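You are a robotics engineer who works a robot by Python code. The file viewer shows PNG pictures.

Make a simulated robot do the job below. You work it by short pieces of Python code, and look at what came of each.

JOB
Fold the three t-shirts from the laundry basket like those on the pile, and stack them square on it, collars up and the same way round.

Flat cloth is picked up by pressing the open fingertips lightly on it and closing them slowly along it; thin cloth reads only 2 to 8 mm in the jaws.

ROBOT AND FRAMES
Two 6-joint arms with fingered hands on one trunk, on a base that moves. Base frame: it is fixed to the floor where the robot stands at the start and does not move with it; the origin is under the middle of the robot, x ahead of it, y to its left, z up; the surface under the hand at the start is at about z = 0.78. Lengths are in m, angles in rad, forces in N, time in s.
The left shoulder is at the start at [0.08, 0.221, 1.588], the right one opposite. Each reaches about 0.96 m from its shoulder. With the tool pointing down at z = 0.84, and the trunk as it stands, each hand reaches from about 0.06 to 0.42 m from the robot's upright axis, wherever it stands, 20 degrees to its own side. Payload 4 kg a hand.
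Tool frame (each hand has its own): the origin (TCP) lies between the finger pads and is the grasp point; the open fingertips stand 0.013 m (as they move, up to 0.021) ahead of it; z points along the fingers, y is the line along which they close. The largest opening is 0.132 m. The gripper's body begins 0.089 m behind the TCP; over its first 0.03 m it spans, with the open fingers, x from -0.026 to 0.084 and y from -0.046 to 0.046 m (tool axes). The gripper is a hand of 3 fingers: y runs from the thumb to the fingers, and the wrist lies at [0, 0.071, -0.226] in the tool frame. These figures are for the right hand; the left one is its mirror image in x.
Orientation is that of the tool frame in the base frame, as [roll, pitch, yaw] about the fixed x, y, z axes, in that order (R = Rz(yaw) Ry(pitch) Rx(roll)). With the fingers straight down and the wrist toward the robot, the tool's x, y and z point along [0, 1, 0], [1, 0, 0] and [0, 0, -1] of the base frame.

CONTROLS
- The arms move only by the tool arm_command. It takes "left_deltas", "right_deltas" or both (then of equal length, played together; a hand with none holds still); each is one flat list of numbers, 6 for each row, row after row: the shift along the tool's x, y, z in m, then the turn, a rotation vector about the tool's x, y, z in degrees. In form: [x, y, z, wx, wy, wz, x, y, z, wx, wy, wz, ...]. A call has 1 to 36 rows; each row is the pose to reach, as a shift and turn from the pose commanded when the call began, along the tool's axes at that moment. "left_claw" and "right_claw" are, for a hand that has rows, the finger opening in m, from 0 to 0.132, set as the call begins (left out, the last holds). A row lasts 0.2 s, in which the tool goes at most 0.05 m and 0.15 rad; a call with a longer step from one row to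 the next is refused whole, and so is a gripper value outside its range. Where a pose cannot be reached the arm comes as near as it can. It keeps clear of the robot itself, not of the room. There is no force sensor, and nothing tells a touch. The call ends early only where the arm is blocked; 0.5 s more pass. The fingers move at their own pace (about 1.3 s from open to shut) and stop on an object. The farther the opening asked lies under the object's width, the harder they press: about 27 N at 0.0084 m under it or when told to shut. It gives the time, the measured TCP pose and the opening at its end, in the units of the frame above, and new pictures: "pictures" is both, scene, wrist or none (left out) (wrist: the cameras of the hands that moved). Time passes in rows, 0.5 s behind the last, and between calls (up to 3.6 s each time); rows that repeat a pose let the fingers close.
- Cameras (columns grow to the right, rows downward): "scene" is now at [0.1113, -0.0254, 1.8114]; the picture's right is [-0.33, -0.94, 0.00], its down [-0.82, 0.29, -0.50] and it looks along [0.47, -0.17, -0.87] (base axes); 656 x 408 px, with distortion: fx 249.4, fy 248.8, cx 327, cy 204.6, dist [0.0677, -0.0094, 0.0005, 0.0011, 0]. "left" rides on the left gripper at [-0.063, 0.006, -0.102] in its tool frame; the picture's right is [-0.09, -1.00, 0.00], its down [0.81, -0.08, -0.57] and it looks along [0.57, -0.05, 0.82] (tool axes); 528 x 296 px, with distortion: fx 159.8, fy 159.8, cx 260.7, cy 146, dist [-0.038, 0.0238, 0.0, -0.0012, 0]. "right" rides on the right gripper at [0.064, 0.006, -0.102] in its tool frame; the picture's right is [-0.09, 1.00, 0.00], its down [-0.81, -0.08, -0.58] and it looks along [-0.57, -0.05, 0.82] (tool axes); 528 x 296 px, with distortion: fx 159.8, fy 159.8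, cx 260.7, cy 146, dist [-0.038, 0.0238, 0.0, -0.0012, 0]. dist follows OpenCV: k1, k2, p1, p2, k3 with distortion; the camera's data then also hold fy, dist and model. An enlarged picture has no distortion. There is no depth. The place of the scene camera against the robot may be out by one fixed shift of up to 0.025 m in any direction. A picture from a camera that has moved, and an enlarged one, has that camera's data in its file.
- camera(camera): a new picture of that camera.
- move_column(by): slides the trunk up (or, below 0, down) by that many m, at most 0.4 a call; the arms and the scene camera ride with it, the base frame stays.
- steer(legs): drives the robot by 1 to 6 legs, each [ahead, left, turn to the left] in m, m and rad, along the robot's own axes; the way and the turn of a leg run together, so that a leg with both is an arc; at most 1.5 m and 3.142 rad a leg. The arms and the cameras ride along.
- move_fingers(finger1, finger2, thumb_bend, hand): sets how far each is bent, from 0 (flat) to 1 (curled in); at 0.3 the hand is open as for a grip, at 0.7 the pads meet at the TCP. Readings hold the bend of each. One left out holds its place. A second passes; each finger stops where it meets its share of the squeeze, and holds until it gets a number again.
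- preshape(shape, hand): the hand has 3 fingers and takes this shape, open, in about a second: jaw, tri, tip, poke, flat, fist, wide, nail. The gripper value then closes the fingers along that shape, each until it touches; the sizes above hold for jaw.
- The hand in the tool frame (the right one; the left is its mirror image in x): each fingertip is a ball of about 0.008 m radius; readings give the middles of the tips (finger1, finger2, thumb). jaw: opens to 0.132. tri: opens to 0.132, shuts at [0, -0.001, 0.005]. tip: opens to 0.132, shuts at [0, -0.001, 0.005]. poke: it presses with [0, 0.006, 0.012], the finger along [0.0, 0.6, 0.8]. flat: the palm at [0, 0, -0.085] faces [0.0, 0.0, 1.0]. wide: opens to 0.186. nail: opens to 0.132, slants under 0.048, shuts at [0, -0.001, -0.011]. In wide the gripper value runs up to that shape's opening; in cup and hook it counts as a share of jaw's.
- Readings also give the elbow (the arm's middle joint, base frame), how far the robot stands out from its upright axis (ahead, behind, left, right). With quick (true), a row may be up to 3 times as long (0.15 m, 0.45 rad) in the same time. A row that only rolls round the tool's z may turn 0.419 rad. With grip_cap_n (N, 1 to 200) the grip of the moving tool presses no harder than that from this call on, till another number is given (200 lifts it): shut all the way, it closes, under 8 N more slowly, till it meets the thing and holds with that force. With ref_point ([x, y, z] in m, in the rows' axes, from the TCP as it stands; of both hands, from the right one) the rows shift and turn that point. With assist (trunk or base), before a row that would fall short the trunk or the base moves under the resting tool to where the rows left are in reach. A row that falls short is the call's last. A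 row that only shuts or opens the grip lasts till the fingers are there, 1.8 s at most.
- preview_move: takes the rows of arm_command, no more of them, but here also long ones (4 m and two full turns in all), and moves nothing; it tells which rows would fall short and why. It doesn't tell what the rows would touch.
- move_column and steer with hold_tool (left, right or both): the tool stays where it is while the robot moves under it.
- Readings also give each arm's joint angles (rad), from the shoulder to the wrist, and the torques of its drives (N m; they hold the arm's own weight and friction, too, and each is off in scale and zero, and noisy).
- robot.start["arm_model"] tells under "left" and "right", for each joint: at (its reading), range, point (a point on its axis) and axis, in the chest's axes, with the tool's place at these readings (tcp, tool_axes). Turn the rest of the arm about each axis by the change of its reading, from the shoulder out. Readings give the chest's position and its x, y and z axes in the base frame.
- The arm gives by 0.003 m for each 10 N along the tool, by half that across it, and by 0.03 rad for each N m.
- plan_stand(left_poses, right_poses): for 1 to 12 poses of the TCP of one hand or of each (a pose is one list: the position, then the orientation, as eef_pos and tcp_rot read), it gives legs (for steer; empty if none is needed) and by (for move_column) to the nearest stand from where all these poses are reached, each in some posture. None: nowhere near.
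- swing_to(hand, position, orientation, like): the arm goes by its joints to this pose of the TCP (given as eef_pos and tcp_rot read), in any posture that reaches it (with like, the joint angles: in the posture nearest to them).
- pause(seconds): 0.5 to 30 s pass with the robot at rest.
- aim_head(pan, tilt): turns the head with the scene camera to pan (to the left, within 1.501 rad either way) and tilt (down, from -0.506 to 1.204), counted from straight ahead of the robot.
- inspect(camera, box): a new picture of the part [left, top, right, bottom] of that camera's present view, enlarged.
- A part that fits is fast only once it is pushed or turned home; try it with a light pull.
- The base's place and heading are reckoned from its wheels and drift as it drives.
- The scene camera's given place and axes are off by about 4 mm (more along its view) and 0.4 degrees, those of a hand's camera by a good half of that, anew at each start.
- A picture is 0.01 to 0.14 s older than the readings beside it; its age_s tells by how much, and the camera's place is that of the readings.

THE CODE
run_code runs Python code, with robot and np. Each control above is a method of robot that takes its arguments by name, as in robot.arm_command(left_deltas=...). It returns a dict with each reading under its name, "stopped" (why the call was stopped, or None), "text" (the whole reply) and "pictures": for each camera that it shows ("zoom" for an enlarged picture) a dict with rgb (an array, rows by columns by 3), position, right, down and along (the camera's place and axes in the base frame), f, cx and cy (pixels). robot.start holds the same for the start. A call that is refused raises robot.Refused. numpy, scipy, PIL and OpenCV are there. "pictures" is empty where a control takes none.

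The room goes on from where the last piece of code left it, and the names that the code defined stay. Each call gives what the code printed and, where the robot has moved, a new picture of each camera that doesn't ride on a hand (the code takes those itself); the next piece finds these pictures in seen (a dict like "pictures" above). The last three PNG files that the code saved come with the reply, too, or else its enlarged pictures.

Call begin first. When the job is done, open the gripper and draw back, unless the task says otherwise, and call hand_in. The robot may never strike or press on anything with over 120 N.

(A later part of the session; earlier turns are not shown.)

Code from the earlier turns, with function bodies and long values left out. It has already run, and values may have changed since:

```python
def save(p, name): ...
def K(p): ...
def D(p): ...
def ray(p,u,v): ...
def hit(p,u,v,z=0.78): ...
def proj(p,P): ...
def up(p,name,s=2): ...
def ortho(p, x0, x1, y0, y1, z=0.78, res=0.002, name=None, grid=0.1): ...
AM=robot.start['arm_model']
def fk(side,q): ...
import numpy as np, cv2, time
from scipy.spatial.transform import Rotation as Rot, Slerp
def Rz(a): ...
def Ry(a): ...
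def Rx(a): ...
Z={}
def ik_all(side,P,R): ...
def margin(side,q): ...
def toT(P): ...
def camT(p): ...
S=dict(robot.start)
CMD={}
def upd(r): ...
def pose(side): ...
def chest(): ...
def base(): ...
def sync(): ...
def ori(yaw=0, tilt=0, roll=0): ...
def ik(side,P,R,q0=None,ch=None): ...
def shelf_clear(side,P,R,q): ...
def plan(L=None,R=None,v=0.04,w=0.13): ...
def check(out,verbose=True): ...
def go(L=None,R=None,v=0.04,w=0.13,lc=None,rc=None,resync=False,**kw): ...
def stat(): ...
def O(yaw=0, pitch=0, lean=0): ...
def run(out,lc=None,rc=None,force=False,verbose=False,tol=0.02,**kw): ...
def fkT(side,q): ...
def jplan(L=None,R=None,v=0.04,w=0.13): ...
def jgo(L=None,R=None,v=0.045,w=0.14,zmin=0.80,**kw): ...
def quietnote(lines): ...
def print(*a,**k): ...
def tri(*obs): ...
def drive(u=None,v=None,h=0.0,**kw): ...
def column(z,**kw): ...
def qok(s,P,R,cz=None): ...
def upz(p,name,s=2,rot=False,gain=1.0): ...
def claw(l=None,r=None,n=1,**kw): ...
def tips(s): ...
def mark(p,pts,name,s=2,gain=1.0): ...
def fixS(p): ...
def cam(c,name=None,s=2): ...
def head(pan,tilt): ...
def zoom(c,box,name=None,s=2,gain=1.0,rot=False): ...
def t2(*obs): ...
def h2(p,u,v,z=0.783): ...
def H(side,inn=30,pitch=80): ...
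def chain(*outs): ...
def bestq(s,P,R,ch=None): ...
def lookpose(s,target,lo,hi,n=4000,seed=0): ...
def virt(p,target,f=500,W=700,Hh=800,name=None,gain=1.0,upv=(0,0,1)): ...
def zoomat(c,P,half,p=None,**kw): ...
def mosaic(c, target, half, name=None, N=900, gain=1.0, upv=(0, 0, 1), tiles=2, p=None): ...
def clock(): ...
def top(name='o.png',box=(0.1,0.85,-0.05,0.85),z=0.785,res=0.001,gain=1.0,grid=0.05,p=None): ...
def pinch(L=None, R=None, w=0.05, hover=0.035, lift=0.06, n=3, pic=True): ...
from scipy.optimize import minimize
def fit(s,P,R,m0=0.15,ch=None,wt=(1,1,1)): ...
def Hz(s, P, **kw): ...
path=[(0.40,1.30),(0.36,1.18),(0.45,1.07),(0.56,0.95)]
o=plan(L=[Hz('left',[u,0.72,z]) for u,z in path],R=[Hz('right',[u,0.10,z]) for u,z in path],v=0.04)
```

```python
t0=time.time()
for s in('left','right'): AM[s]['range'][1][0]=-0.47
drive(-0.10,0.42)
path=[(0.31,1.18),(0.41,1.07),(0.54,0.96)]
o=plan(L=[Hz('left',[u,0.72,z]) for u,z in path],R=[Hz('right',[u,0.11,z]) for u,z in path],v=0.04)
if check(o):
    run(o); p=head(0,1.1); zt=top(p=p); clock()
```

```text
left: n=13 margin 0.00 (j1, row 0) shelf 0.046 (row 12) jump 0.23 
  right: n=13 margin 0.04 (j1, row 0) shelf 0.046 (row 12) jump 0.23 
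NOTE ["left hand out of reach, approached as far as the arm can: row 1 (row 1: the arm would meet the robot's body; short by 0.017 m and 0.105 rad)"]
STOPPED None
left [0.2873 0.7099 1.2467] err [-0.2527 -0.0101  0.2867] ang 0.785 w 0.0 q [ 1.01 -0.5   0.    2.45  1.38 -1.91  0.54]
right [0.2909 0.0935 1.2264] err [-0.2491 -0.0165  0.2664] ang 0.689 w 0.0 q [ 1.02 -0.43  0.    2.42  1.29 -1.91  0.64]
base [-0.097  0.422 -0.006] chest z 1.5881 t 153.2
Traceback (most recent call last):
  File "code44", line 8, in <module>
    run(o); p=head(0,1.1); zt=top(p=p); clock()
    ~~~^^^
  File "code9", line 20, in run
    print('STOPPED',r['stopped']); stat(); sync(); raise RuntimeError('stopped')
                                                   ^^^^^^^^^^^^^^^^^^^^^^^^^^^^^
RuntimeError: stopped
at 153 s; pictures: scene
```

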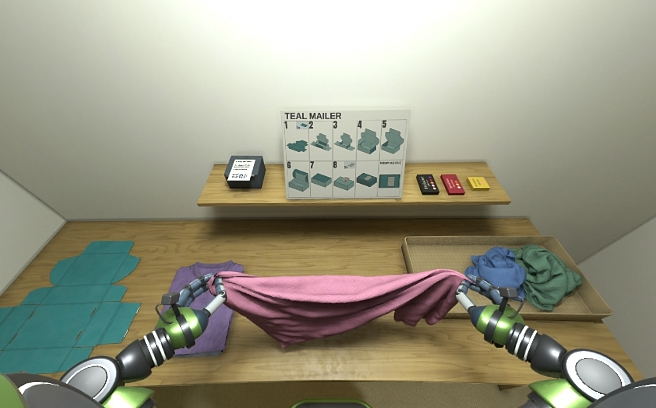

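```python
t0=time.time()
sync()
for s in('left','right'): AM[s]['range'][1][0]=-0.40
path=[(0.35,1.17),(0.43,1.07),(0.54,0.96)]
o=plan(L=[([0.33,0.71,1.235],None)]+[Hz('left',[u,0.72,z]) for u,z in path],R=[([0.33,0.10,1.225],None)]+[Hz('right',[u,0.11,z]) for u,z in path],v=0.045)
check(o)
print([ik('left',P,R,np.array(S['left_joint angles']))[1].round(2) for P,R in o['left']])
run(o,force=True); p=head(0,1.1); zt=top(p=p); clock()
```

```text
left: n=11 margin -0.02 (j1, row 0) shelf 0.046 (row 10) jump 0.26 BAD
  right: n=11 margin 0.03 (j1, row 0) shelf 0.046 (row 10) jump 0.26 
[np.float64(-0.42), np.float64(-0.36), np.float64(-0.31), np.float64(-0.26), np.float64(-0.19), np.float64(-0.11), np.float64(-0.03), np.float64(0.06), np.float64(0.16), np.float64(0.27), np.float64(0.4)]
  left: n=11 margin -0.02 (j1, row 0) shelf 0.046 (row 10) jump 0.26 BAD
NOTE ["left hand out of reach, approached as far as the arm can: row 1 (row 1: the arm would meet the robot's body; short by 0.045 m and 0.0 rad)"]
STOPPED None
left [0.2876 0.7101 1.2467] err [-0.2524 -0.0099  0.2867] ang 0.786 w 0.0 q [ 1.01 -0.5   0.    2.45  1.38 -1.91  0.54]
right [0.3288 0.1014 1.2249] err [-0.2112 -0.0086  0.2649] ang 0.689 w 0.0 q [ 0.85 -0.38  0.    2.38  1.23 -1.77  0.69]
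base [-0.097  0.422 -0.006] chest z 1.5881 t 156.6
Traceback (most recent call last):
  File "code45", line 9, in <module>
    run(o,force=True); p=head(0,1.1); zt=top(p=p); clock()
    ~~~^^^^^^^^^^^^^^
  File "code9", line 20, in run
    print('STOPPED',r['stopped']); stat(); sync(); raise RuntimeError('stopped')
                                                   ^^^^^^^^^^^^^^^^^^^^^^^^^^^^^
RuntimeError: stopped
at 157 s; pictures: scene
```

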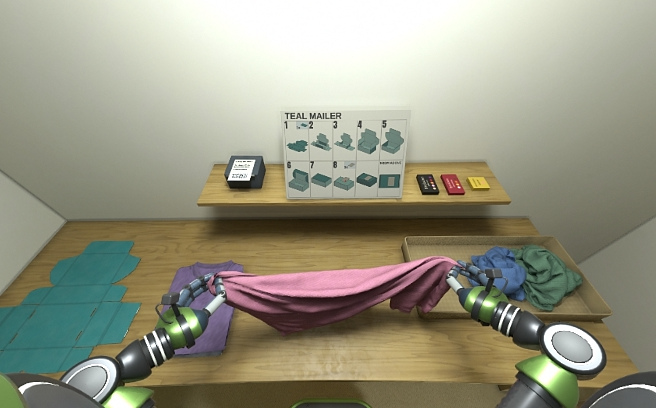

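```python
def preview(out):
    args={}
    for s,rows in out.items():
        P0,Q0=CMD[s]; fl=[]
        for P,R in rows[:36]: fl+=list(Q0.T@(P-P0))+list(Rot.from_matrix(Q0.T@R).as_rotvec(degrees=True))
        args[s+'_deltas']=[float(round(x,5)) for x in fl]
    return robot.preview_move(**args)
sync(); q=np.array(S['left_joint angles'])
for dq in ([0,0.08,0,0,0,0,0],[0,0,0,-0.08,0,0,0],[-0.1,0,0,0,0,0,0],[0.1,0,0,0,0,0,0],[0,0.08,0,-0.08,0,0,0],[0,0,0,0,0,0.1,0]):
    A=fkT('left',q); B=fkT('left',q+dq); P,R=CMD['left']
    r=preview({'left':[(P+B[0]-A[0],B[1]@A[1].T@R)]}); print(dq,(B[0]-A[0]).round(3),r['text'][:300])
print(S['left_elbow'],S['right_elbow'])
```

```text
[0, 0.08, 0, 0, 0, 0, 0] [0.014 0.022 0.019] every row is in reach
left fingertips at the last pose, as now bent (base frame): [[0.193, 0.773, 1.272], [0.184, 0.772, 1.25], [0.188, 0.758, 1.26]]
[0, 0, 0, -0.08, 0, 0, 0] [-0.    -0.    -0.029] every row is in reach
left fingertips at the last pose, as now bent (base frame): [[0.183, 0.749, 1.223], [0.173, 0.745, 1.202], [0.177, 0.733, 1.214]]
[-0.1, 0, 0, 0, 0, 0, 0] [ 0.005 -0.03  -0.   ] left hand would fall short: row 1 (row 1: the arm would meet the robot's body; short by 0.031 m and 0.105 rad; the last pose is in reach with the trunk moved by -0.5 m; with assist the robot looks for a place from which the rows are in reach)
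left fingertips at the last pose, as now bent (base frame
[0.1, 0, 0, 0, 0, 0, 0] [-0.008  0.03   0.   ] every row is in reach
left fingertips at the last pose, as now bent (base frame): [[0.169, 0.778, 1.253], [0.16, 0.775, 1.231], [0.166, 0.763, 1.242]]
[0, 0.08, 0, -0.08, 0, 0, 0] [ 0.015  0.024 -0.011] every row is in reach
left fingertips at the last pose, as now bent (base frame): [[0.194, 0.775, 1.243], [0.184, 0.773, 1.221], [0.189, 0.76, 1.232]]
[0, 0, 0, 0, 0, 0.1, 0] [0.01  0.019 0.009] every row is in reach
left fingertips at the last pose, as now bent (base frame): [[0.189, 0.77, 1.262], [0.181, 0.767, 1.24], [0.186, 0.755, 1.251]]
[-0.1718, 0.4959, 1.2364] [-0.125, 0.2626, 1.2241]
at 160 s; pictures: scene
```

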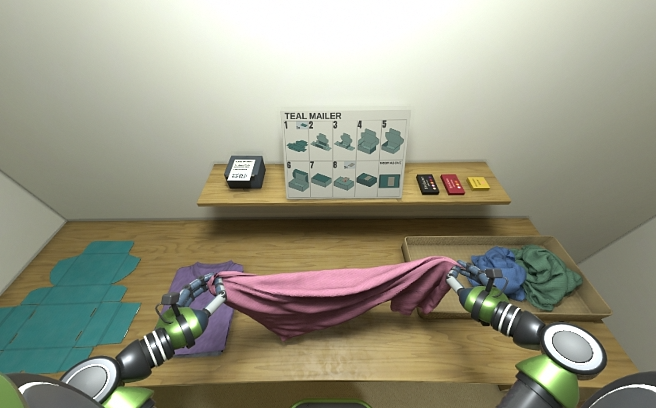

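```python
t0=time.time()
for s in('left','right'): AM[s]['range'][1][0]=-1.15
RG={s:np.array(AM[s]['range']) for s in AM}
def margins(side,q):
    rg=RG[side]; m=np.minimum(q-rg[:,0],rg[:,1]-q)
    r=0.377*np.sin(q[1]+0.104); ex=0.075+r*np.cos(q[0]); ey=abs(0.22+r*np.sin(q[0]))
    m[2]=4*(np.hypot(max(0,ex+0.08),max(0,ey-0.09))-0.085)
    return m
def margin(side,q):
    m=margins(side,q); return m.min(),int(m.argmin())
def fit(s,P,R,m0=0.15,ch=None,wt=(1,1,1)):
    P=np.array(P,float); wt=np.array(wt,float); ch=ch if ch is not None else chest()
    def cost(x):
        R2=Rot.from_rotvec(x).as_matrix()@R; q,m=bestq(s,P,R2,ch)
        if q is None:
            return 50+20*np.linalg.norm(P+R2@Z[s]['w']-ch[0]-ch[1]@Z[s]['pts'][1])+x@x
        mm=margins(s,q); mm[3]=min(mm[3],q[3]-0.30)
        return (wt*x)@(wt*x)+60*np.sum(np.maximum(0,m0-mm)**2)+3*max(0,0.35-abs(q[5]))**2
    if cost(np.zeros(3))<1e-9: return (P,R)
    r=minimize(cost,np.zeros(3),method='Nelder-Mead',options=dict(xatol=2e-3,fatol=1e-4,initial_simplex=np.vstack([np.zeros(3),np.eye(3)*0.3])))
    return (P,Rot.from_rotvec(r.x).as_matrix()@R)
sync(); print(margins('left',np.array(S['left_joint angles'])))
q=np.array(S['left_joint angles']); A=fkT('left',q); B=fkT('left',q+[0.03,0.13,0,-0.13,0,0,0]); P,R=CMD['left']
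path=[(0.35,1.17),(0.43,1.07),(0.54,0.96)]
o=plan(L=[(P+B[0]-A[0],B[1]@A[1].T@R)]+[Hz('left',[u,0.73,z]) for u,z in path],R=[([0.33,0.12,1.225],None)]+[Hz('right',[u,0.11,z]) for u,z in path],v=0.048)
if check(o): run(o); p=head(0,1.1); zt=top(p=p); clock()
```

```text
[ 0.8555      0.651      -0.02640016  0.11863     1.48134     0.09413
  2.46297   ]
  left: n=11 margin 0.04 (j2, row 0) shelf 0.046 (row 10) jump 0.26 
  right: n=11 margin 0.01 (j2, row 1) shelf 0.046 (row 10) jump 0.26 
wall 66 sim 163.9 03:39
at 164 s; pictures: scene, o.png
```

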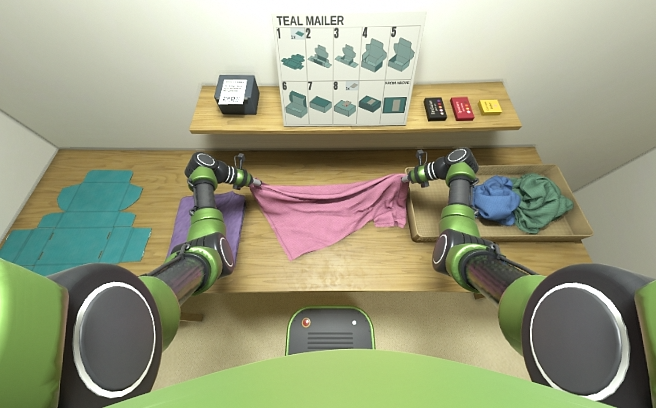

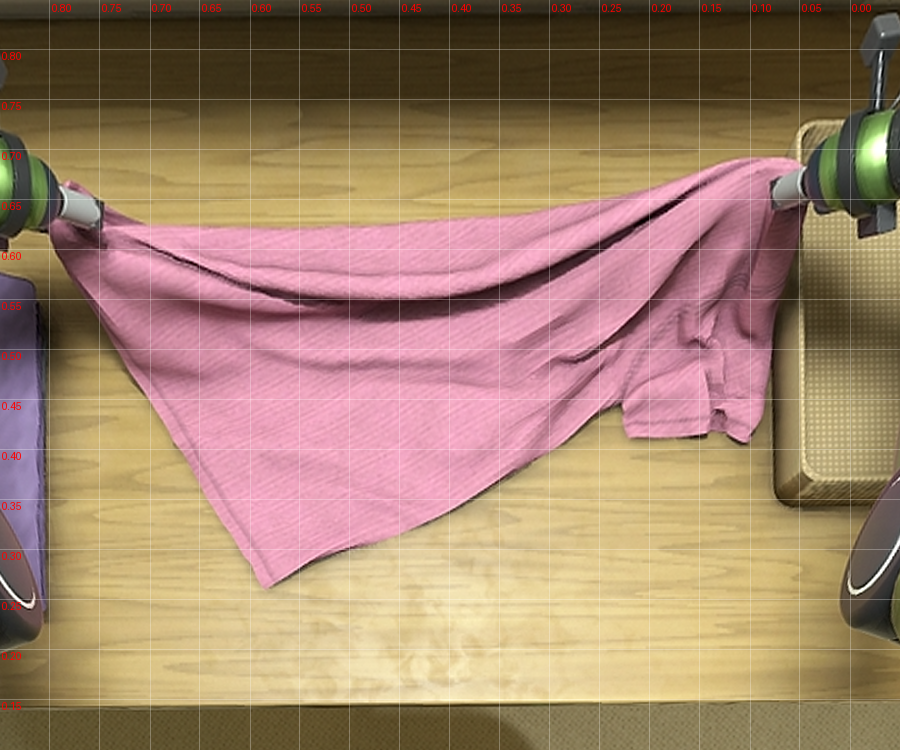

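```python
pr=cam('right','r.png'); pl=cam('left','l.png')
z1=zoom('right',[90,60,290,200],'z1.png',gain=1.3)
```

```text
at 164 s; pictures: r.png, l.png, z1.png
```

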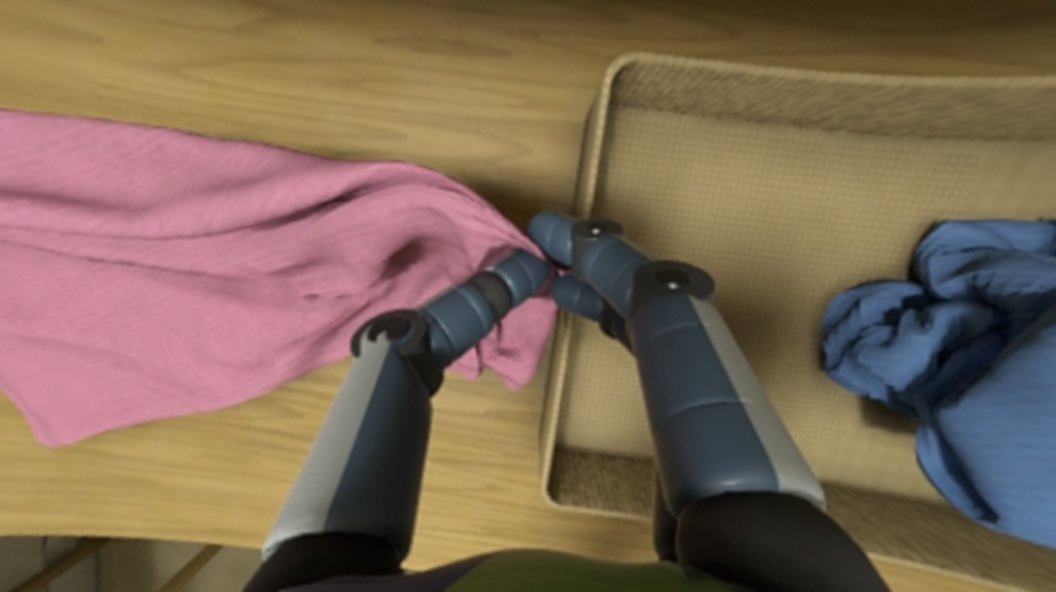

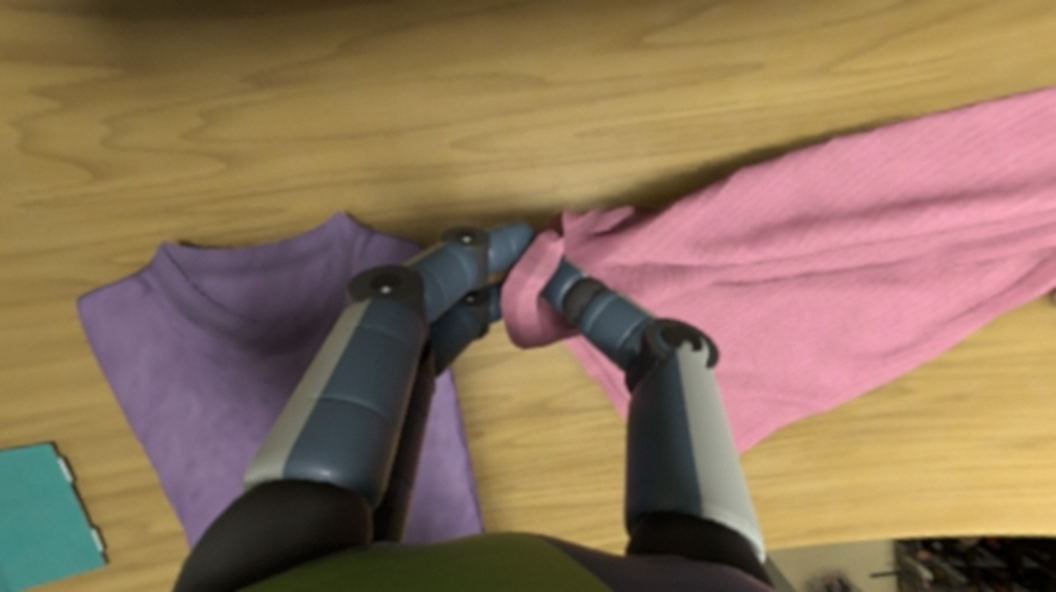

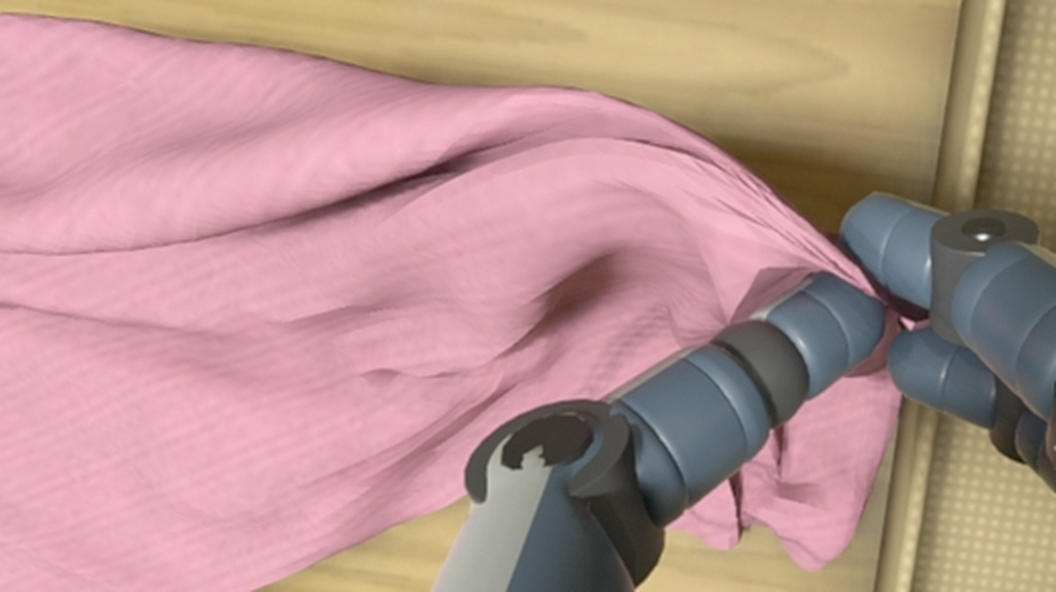

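```python
t0=time.time()
go(L=fit('left',[0.52,0.71,1.04],H('left',10,35)),R=fit('right',[0.50,0.15,1.02],H('right',10,30)),v=0.045)
column(1.42); stat()
go(R=fit('right',[0.47,0.16,0.82],O(-110,0)))
claw(r=0.08,n=3)
go(R=fit('right',[0.56,0.14,0.91],O(-130,-10)))
pr=cam('right','r.png'); zt=top(); clock()
```

```text
left [0.5143 0.7132 0.8742] err [0. 0. 0.] ang 0.0 w 0.0 q [ 0.38  0.17  0.    1.52  0.9  -1.61  0.86]
right [0.4989 0.1527 0.8553] err [0. 0. 0.] ang 0.0 w 0.0 q [ 0.32  0.15  0.    1.52  0.85 -1.61  0.94]
base [-0.097  0.422 -0.006] chest z 1.4208 t 168.4
wall 176 sim 173.8 03:43
at 175 s; pictures: scene, r.png, o.png
```

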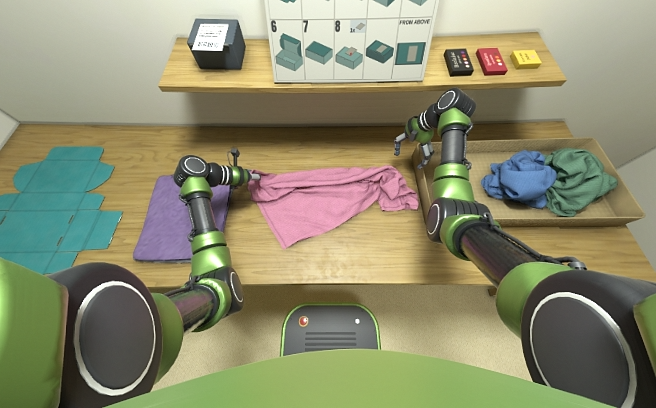

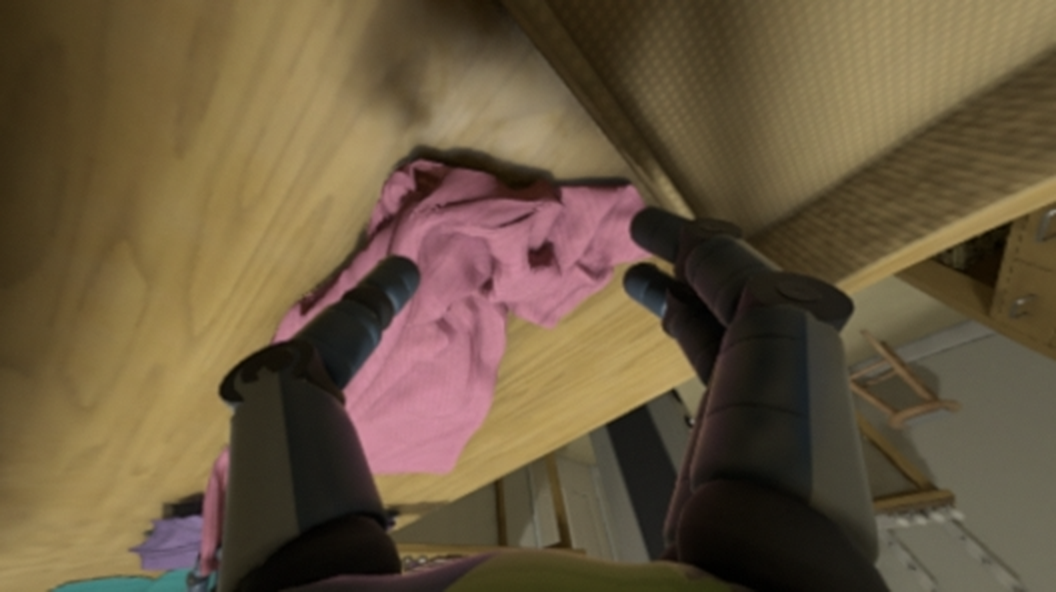

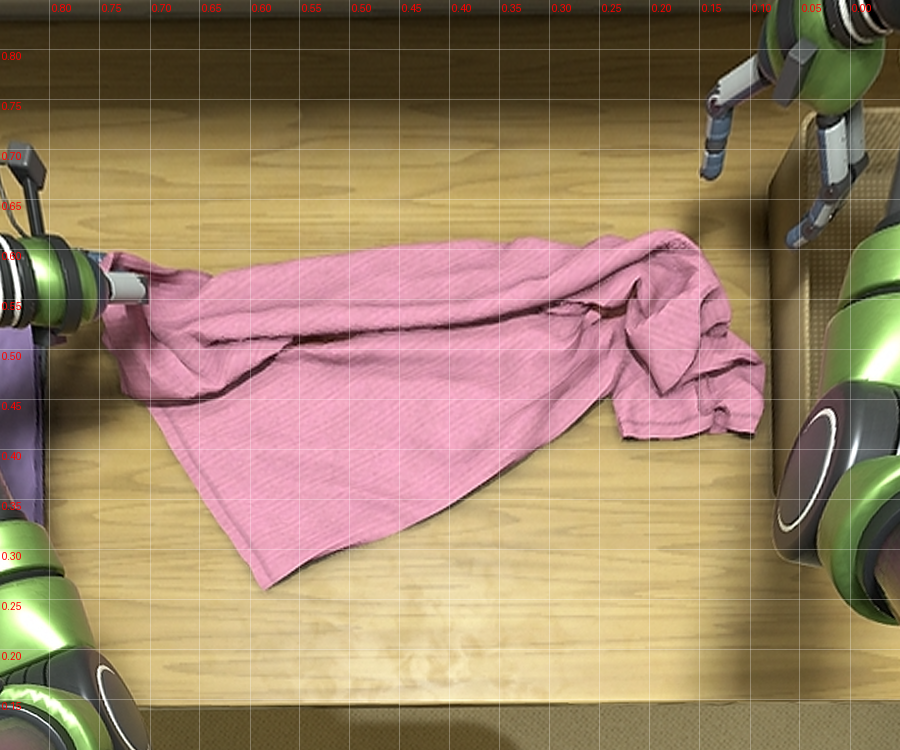

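```python
z1=zoom('right',[175,65,325,170],'z1.png',gain=1.3)
z2=zoom('scene',[360,155,425,215],'z2.png',gain=0.9)
```

```text
at 175 s; pictures: z1.png, z2.png
```

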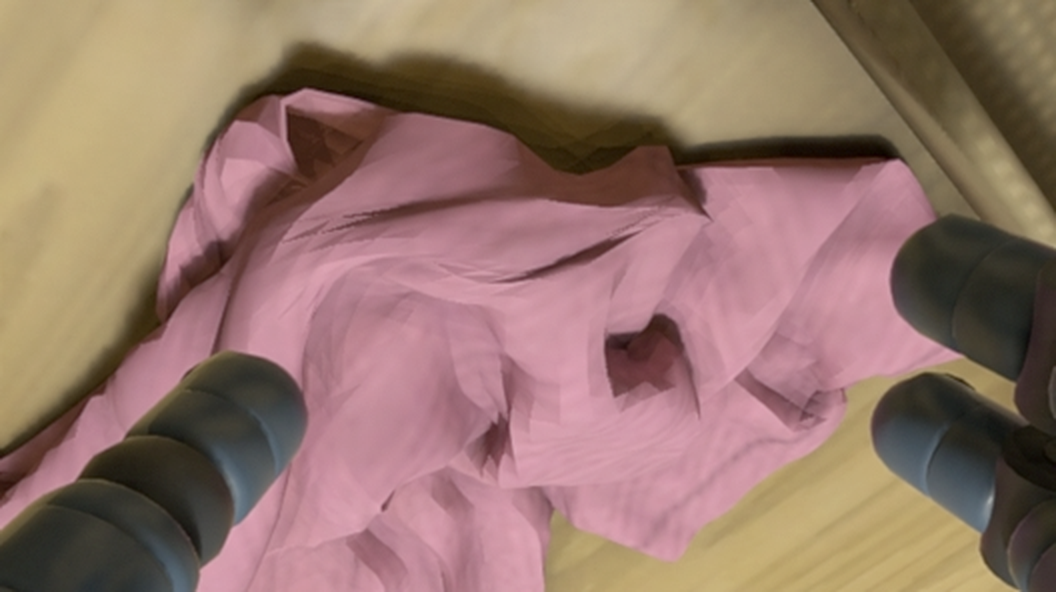

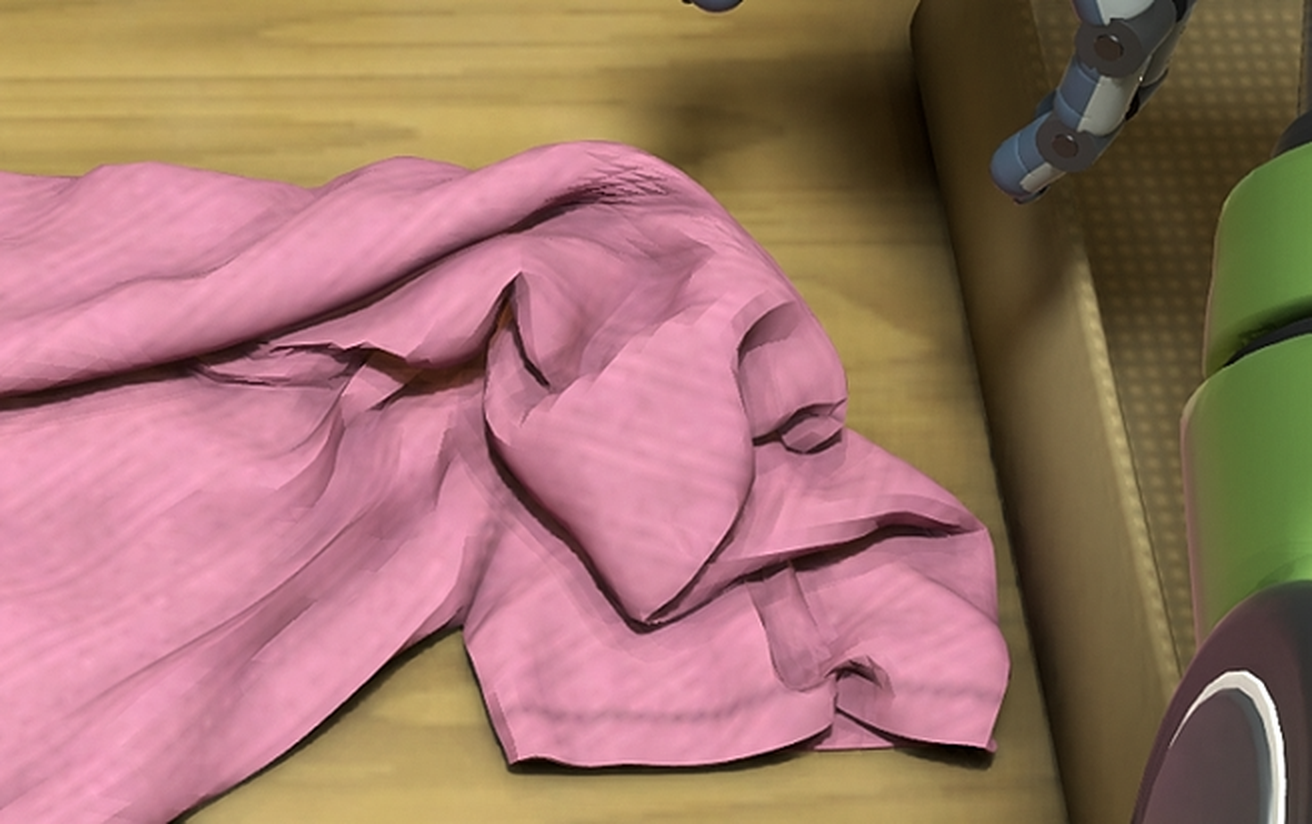

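```python
t0=time.time()
B=np.array([0.262,0.583]); hd=np.array([0.83,0.55]); sd=np.array([0.50,-0.86])
G=np.r_[B+0.014*hd+0.022*sd,0.7935]; print(G)
Rg=O(-140); print(qok('right',G,Rg))
go(R=[fit('right',[0.45,0.25,0.92],O(-135,5)),fit('right',G+[0,0,0.06],Rg)],v=0.048,rc=0.05)
pinch(R=(G,Rg),w=0.05,hover=0.025,lift=0.06)
pr=cam('right','r.png'); clock()
```

```text
[0.28462 0.57178 0.7935 ]
(np.float64(0.15), 6, np.float64(0.337))
  right: n=12 margin -0.12 (j6, row 9) shelf 0.050 (row 0) jump 6.14 BAD
Traceback (most recent call last):
  File "code51", line 6, in <module>
    go(R=[fit('right',[0.45,0.25,0.92],O(-135,5)),fit('right',G+[0,0,0.06],Rg)],v=0.048,rc=0.05)
    ~~^^^^^^^^^^^^^^^^^^^^^^^^^^^^^^^^^^^^^^^^^^^^^^^^^^^^^^^^^^^^^^^^^^^^^^^^^^^^^^^^^^^^^^^^^^
  File "code6", line 94, in go
    return run(plan(L,R,v,w),lc,rc,**kw)
  File "code9", line 3, in run
    if not check(out,verbose) and not force: raise RuntimeError('path check failed')
                                             ^^^^^^^^^^^^^^^^^^^^^^^^^^^^^^^^^^^^^^^
RuntimeError: path check failed
at 175 s; pictures: none, as the robot has not moved
```

```python
t0=time.time()
G=np.array([0.288,0.574,0.7935]); Rg=O(-110); print(qok('right',G,Rg))
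go(R=[fit('right',[0.45,0.25,0.92],O(-115,5)),fit('right',G+[0,0,0.05],Rg)],v=0.048,rc=0.05)
pinch(R=(G,Rg),w=0.05,hover=0.025,lift=0.06)
pr=cam('right','r.png'); clock()
```

```text
(np.float64(0.35), 6, np.float64(0.318))
right down [0.2943 0.5752 0.7954] 0.0504
right shut 0.0276 [0.61, 0.64, 0.61]
right up 0.0 [0.7, 0.7, 0.7]
wall 113 sim 182.3 03:46
at 183 s; pictures: scene, r.png
```

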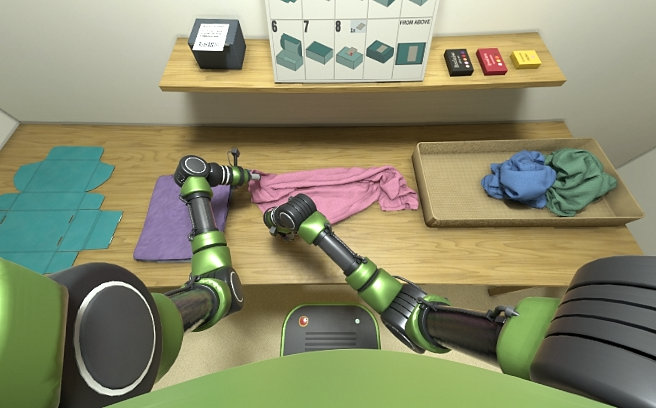

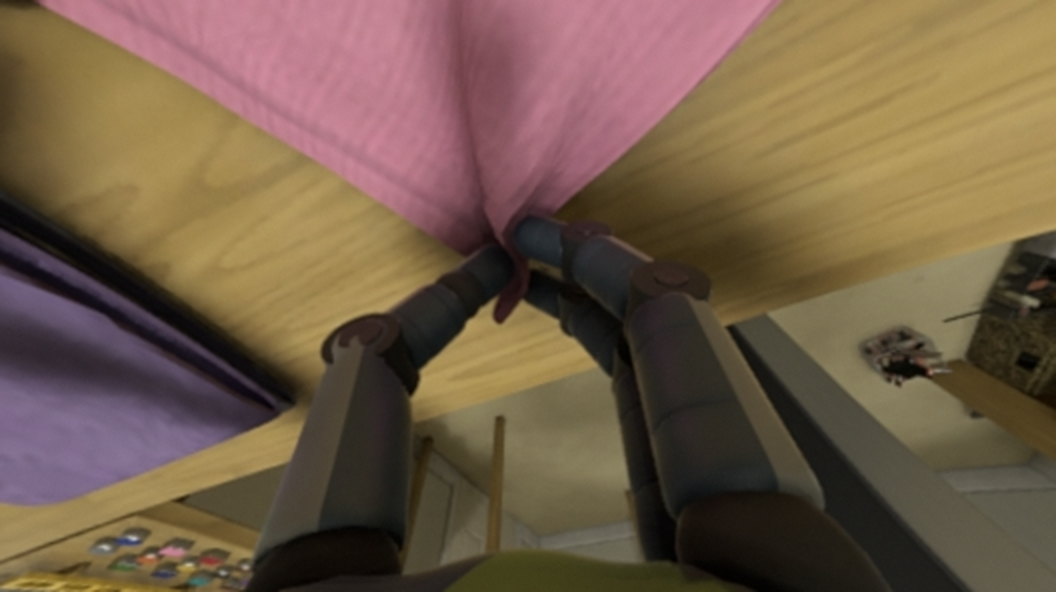

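```python
t0=time.time()
o=plan(L=[Hz('left',[0.48,0.68,1.05]),Hz('left',[0.46,0.62,1.25]),Hz('left',[0.45,0.60,1.52])],R=[Hz('right',[0.36,0.42,1.05]),Hz('right',[0.44,0.27,1.25]),Hz('right',[0.45,0.24,1.52])],v=0.048,w=0.145)
if check(o):
    run(o); p=head(0,0.85); up(p,'s.png'); clock()
```

```text
left: n=21 margin 0.21 (j5, row 16) shelf 0.129 (row 1) jump 0.12 
  right: n=21 margin 0.12 (j3, row 11) shelf 0.133 (row 20) jump 0.24 
wall 124 sim 190.1 03:48
at 190 s; pictures: scene, s.png
```

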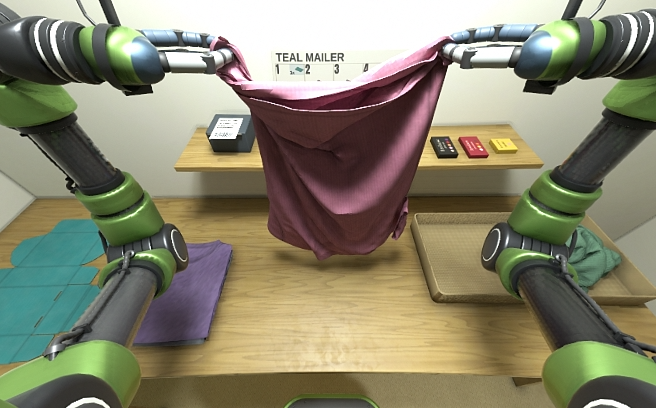

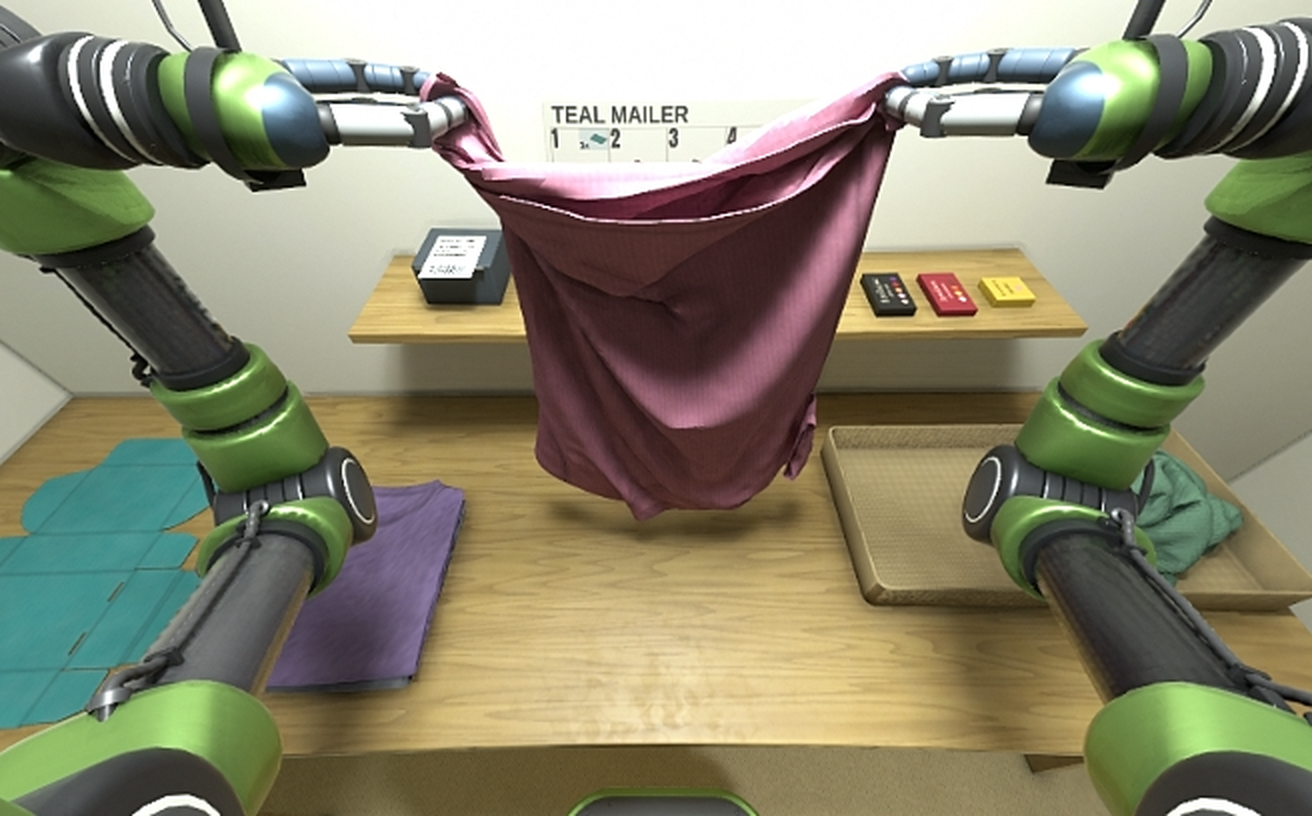

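```python
t0=time.time()
go(L=Hz('left',[0.45,0.63,1.52]),R=Hz('right',[0.45,0.21,1.52]),v=0.015)
z1=zoom('scene',[255,185,420,270],'z1.png',gain=1.4)
z2=zoom('scene',[190,25,300,120],'z2.png',gain=1.1); clock()
```

```text
wall 33 sim 191.1 03:49
at 192 s; pictures: scene, z1.png, z2.png
```

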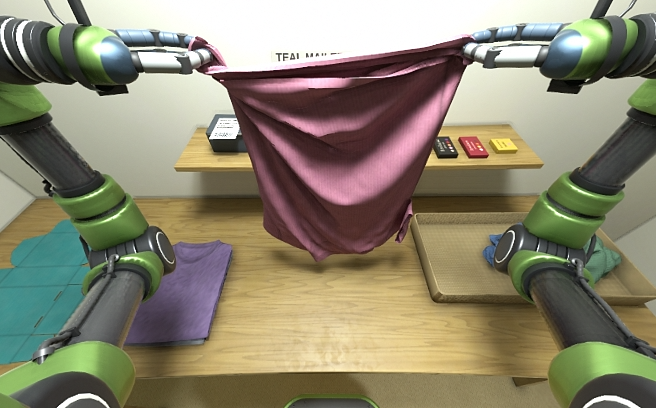

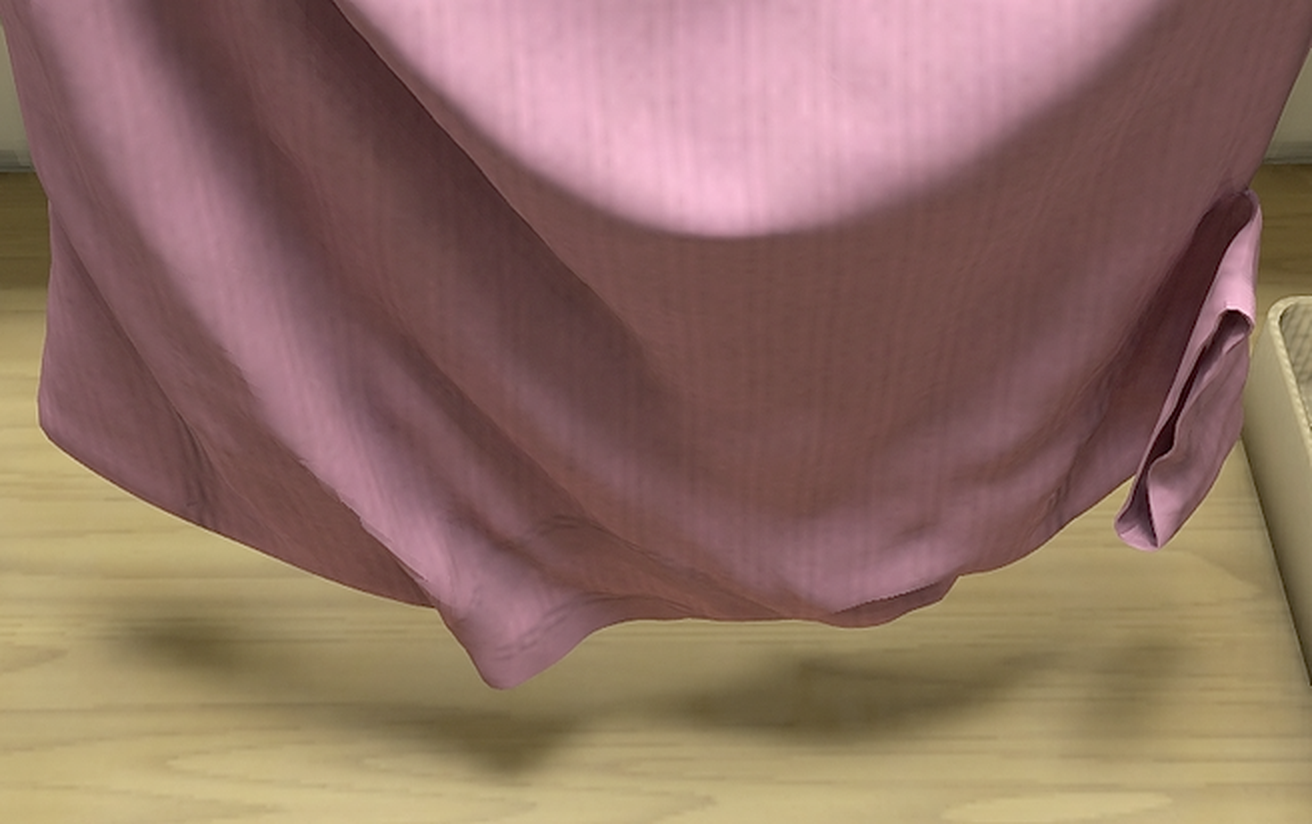

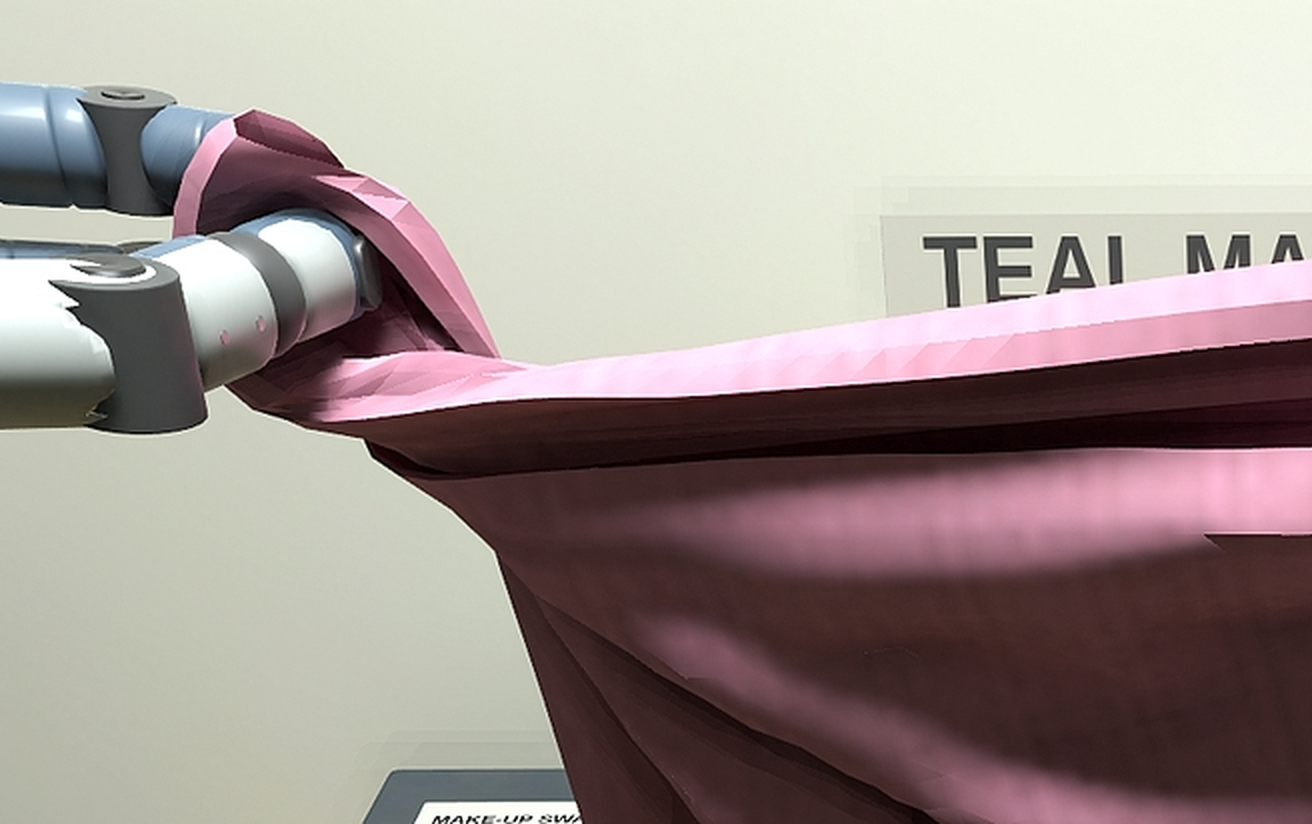

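```python
t0=time.time()
p=cam('scene')
def hitu(p,u,v,U):
    d=ray(p,u,v); return (p['position']+d*(U-p['position'][0])/d[0]).round(3)
print(hitu(p,319,261,0.43),hitu(p,360,255,0.45))
drive(-0.42,0.43); stat()
vc=0.43; hw=0.205
def both(u,z,inn=25,pit=70,hw_=None,vc_=None):
    h=hw if hw_ is None else hw_; c=vc if vc_ is None else vc_
    return fit('left',[u,c+h,z],H('left',inn,pit)),fit('right',[u,c-h,z],H('right',inn,pit))
def go2(ps,**kw): return go(L=[a for a,b in ps],R=[b for a,b in ps],**kw)
go2([both(0.09,1.48,40,80),both(0.09,1.25,30,75),both(0.10,1.02,25,65),both(0.22,0.92,20,60),both(0.36,0.88,20,60)],v=0.045)
p=cam('scene','s.png'); stat(); clock()
```

```text
[0.43 0.46 0.91] [0.45  0.323 0.915]
left [0.1289 0.6367 1.5195] err [0. 0. 0.] ang 0.0 w 0.0 q [ 0.5   0.92  0.    2.09  1.96 -1.76  1.56]
right [0.1338 0.2235 1.5209] err [0. 0. 0.] ang 0.0 w 0.0 q [ 0.5   0.93  0.    2.08  1.96 -1.75  1.56]
base [-0.414  0.427  0.011] chest z 1.4197 t 195.6
left [0.3619 0.6333 0.8806] err [ 0.0019 -0.0017  0.0006] ang 0.007 w 0.0 q [ 0.22  0.56  0.    0.75  1.24 -1.26  0.18]
right [0.3615 0.2257 0.8806] err [0.0015 0.0007 0.0006] ang 0.007 w 0.0 q [ 0.22  0.53  0.    0.79  1.24 -1.26  0.2 ]
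base [-0.414  0.427  0.011] chest z 1.42 t 201.0
wall 161 sim 201.0 03:52
at 201 s; pictures: scene, s.png
```

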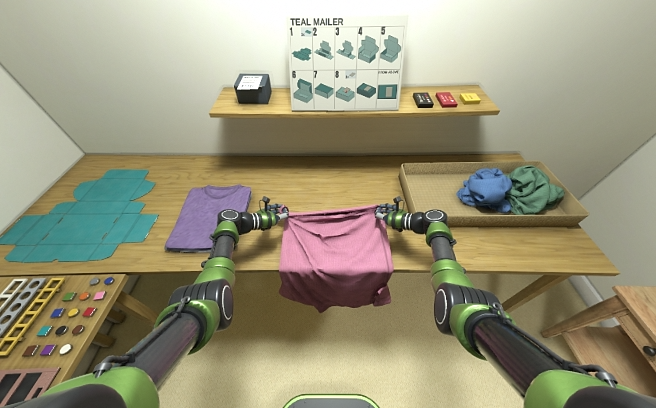

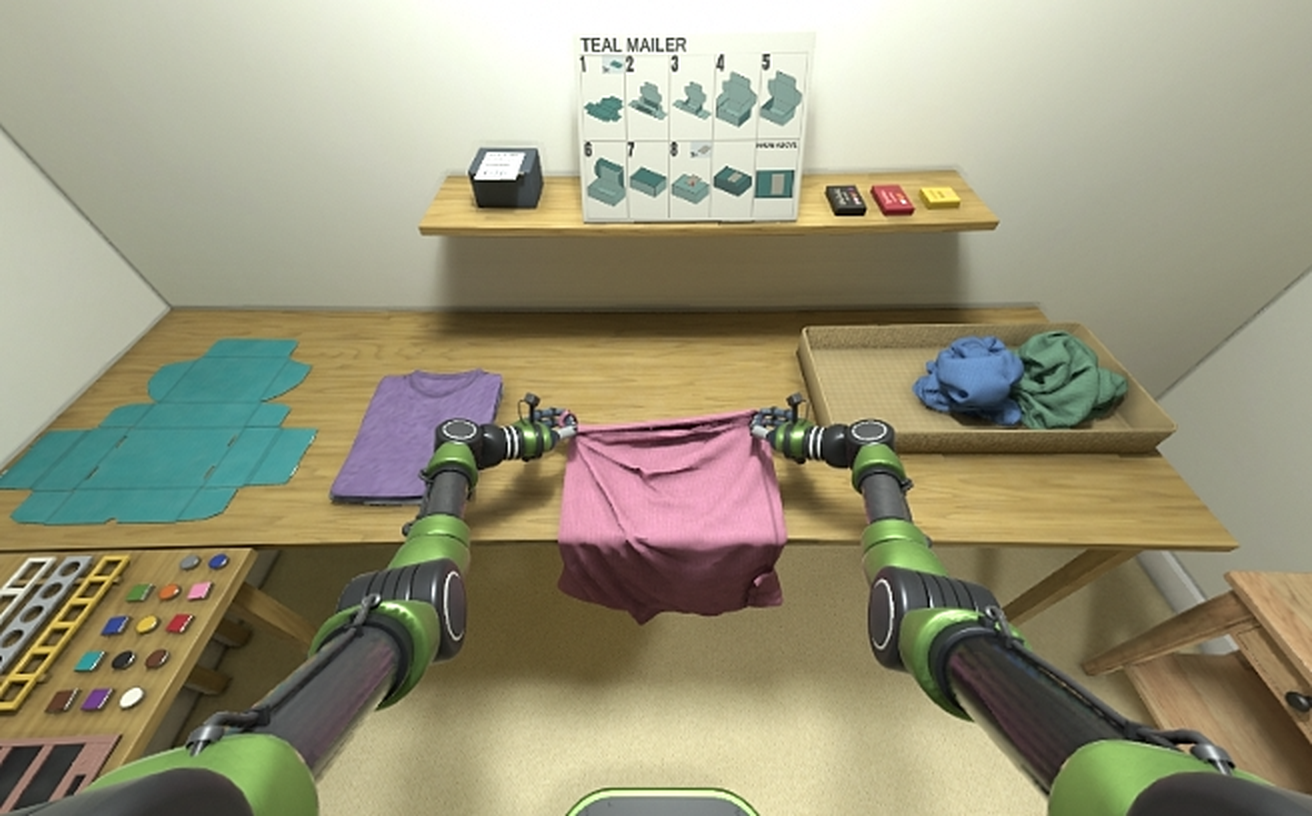

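```python
z1=zoom('scene',[270,250,400,320],'z1.png',gain=1.3)
```

```text
at 205 s; pictures: z1.png
```

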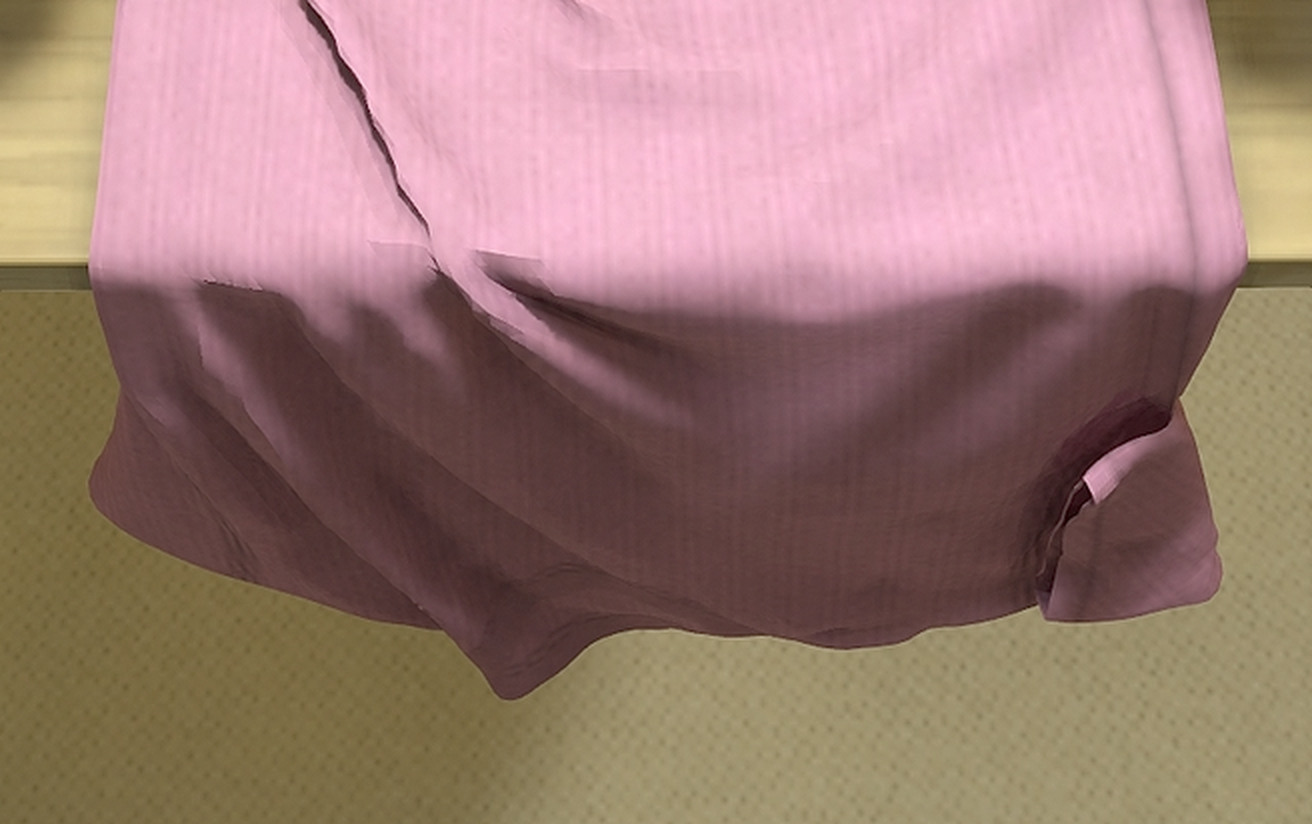

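```python
t0=time.time()
drive(-0.02,0.43); stat()
p=head(0,1.1); zt=top(p=p); clock()
```

```text
left [0.7566 0.6269 0.8814] err [0. 0. 0.] ang 0.0 w 0.0 q [ 0.22  0.56  0.    0.75  1.24 -1.26  0.18]
right [0.7525 0.2192 0.8812] err [0. 0. 0.] ang 0.0 w 0.0 q [ 0.22  0.54  0.    0.78  1.24 -1.26  0.2 ]
base [-0.024  0.426  0.   ] chest z 1.4212 t 210.6
wall 117 sim 212.0 03:56
at 212 s; pictures: scene, o.png
```

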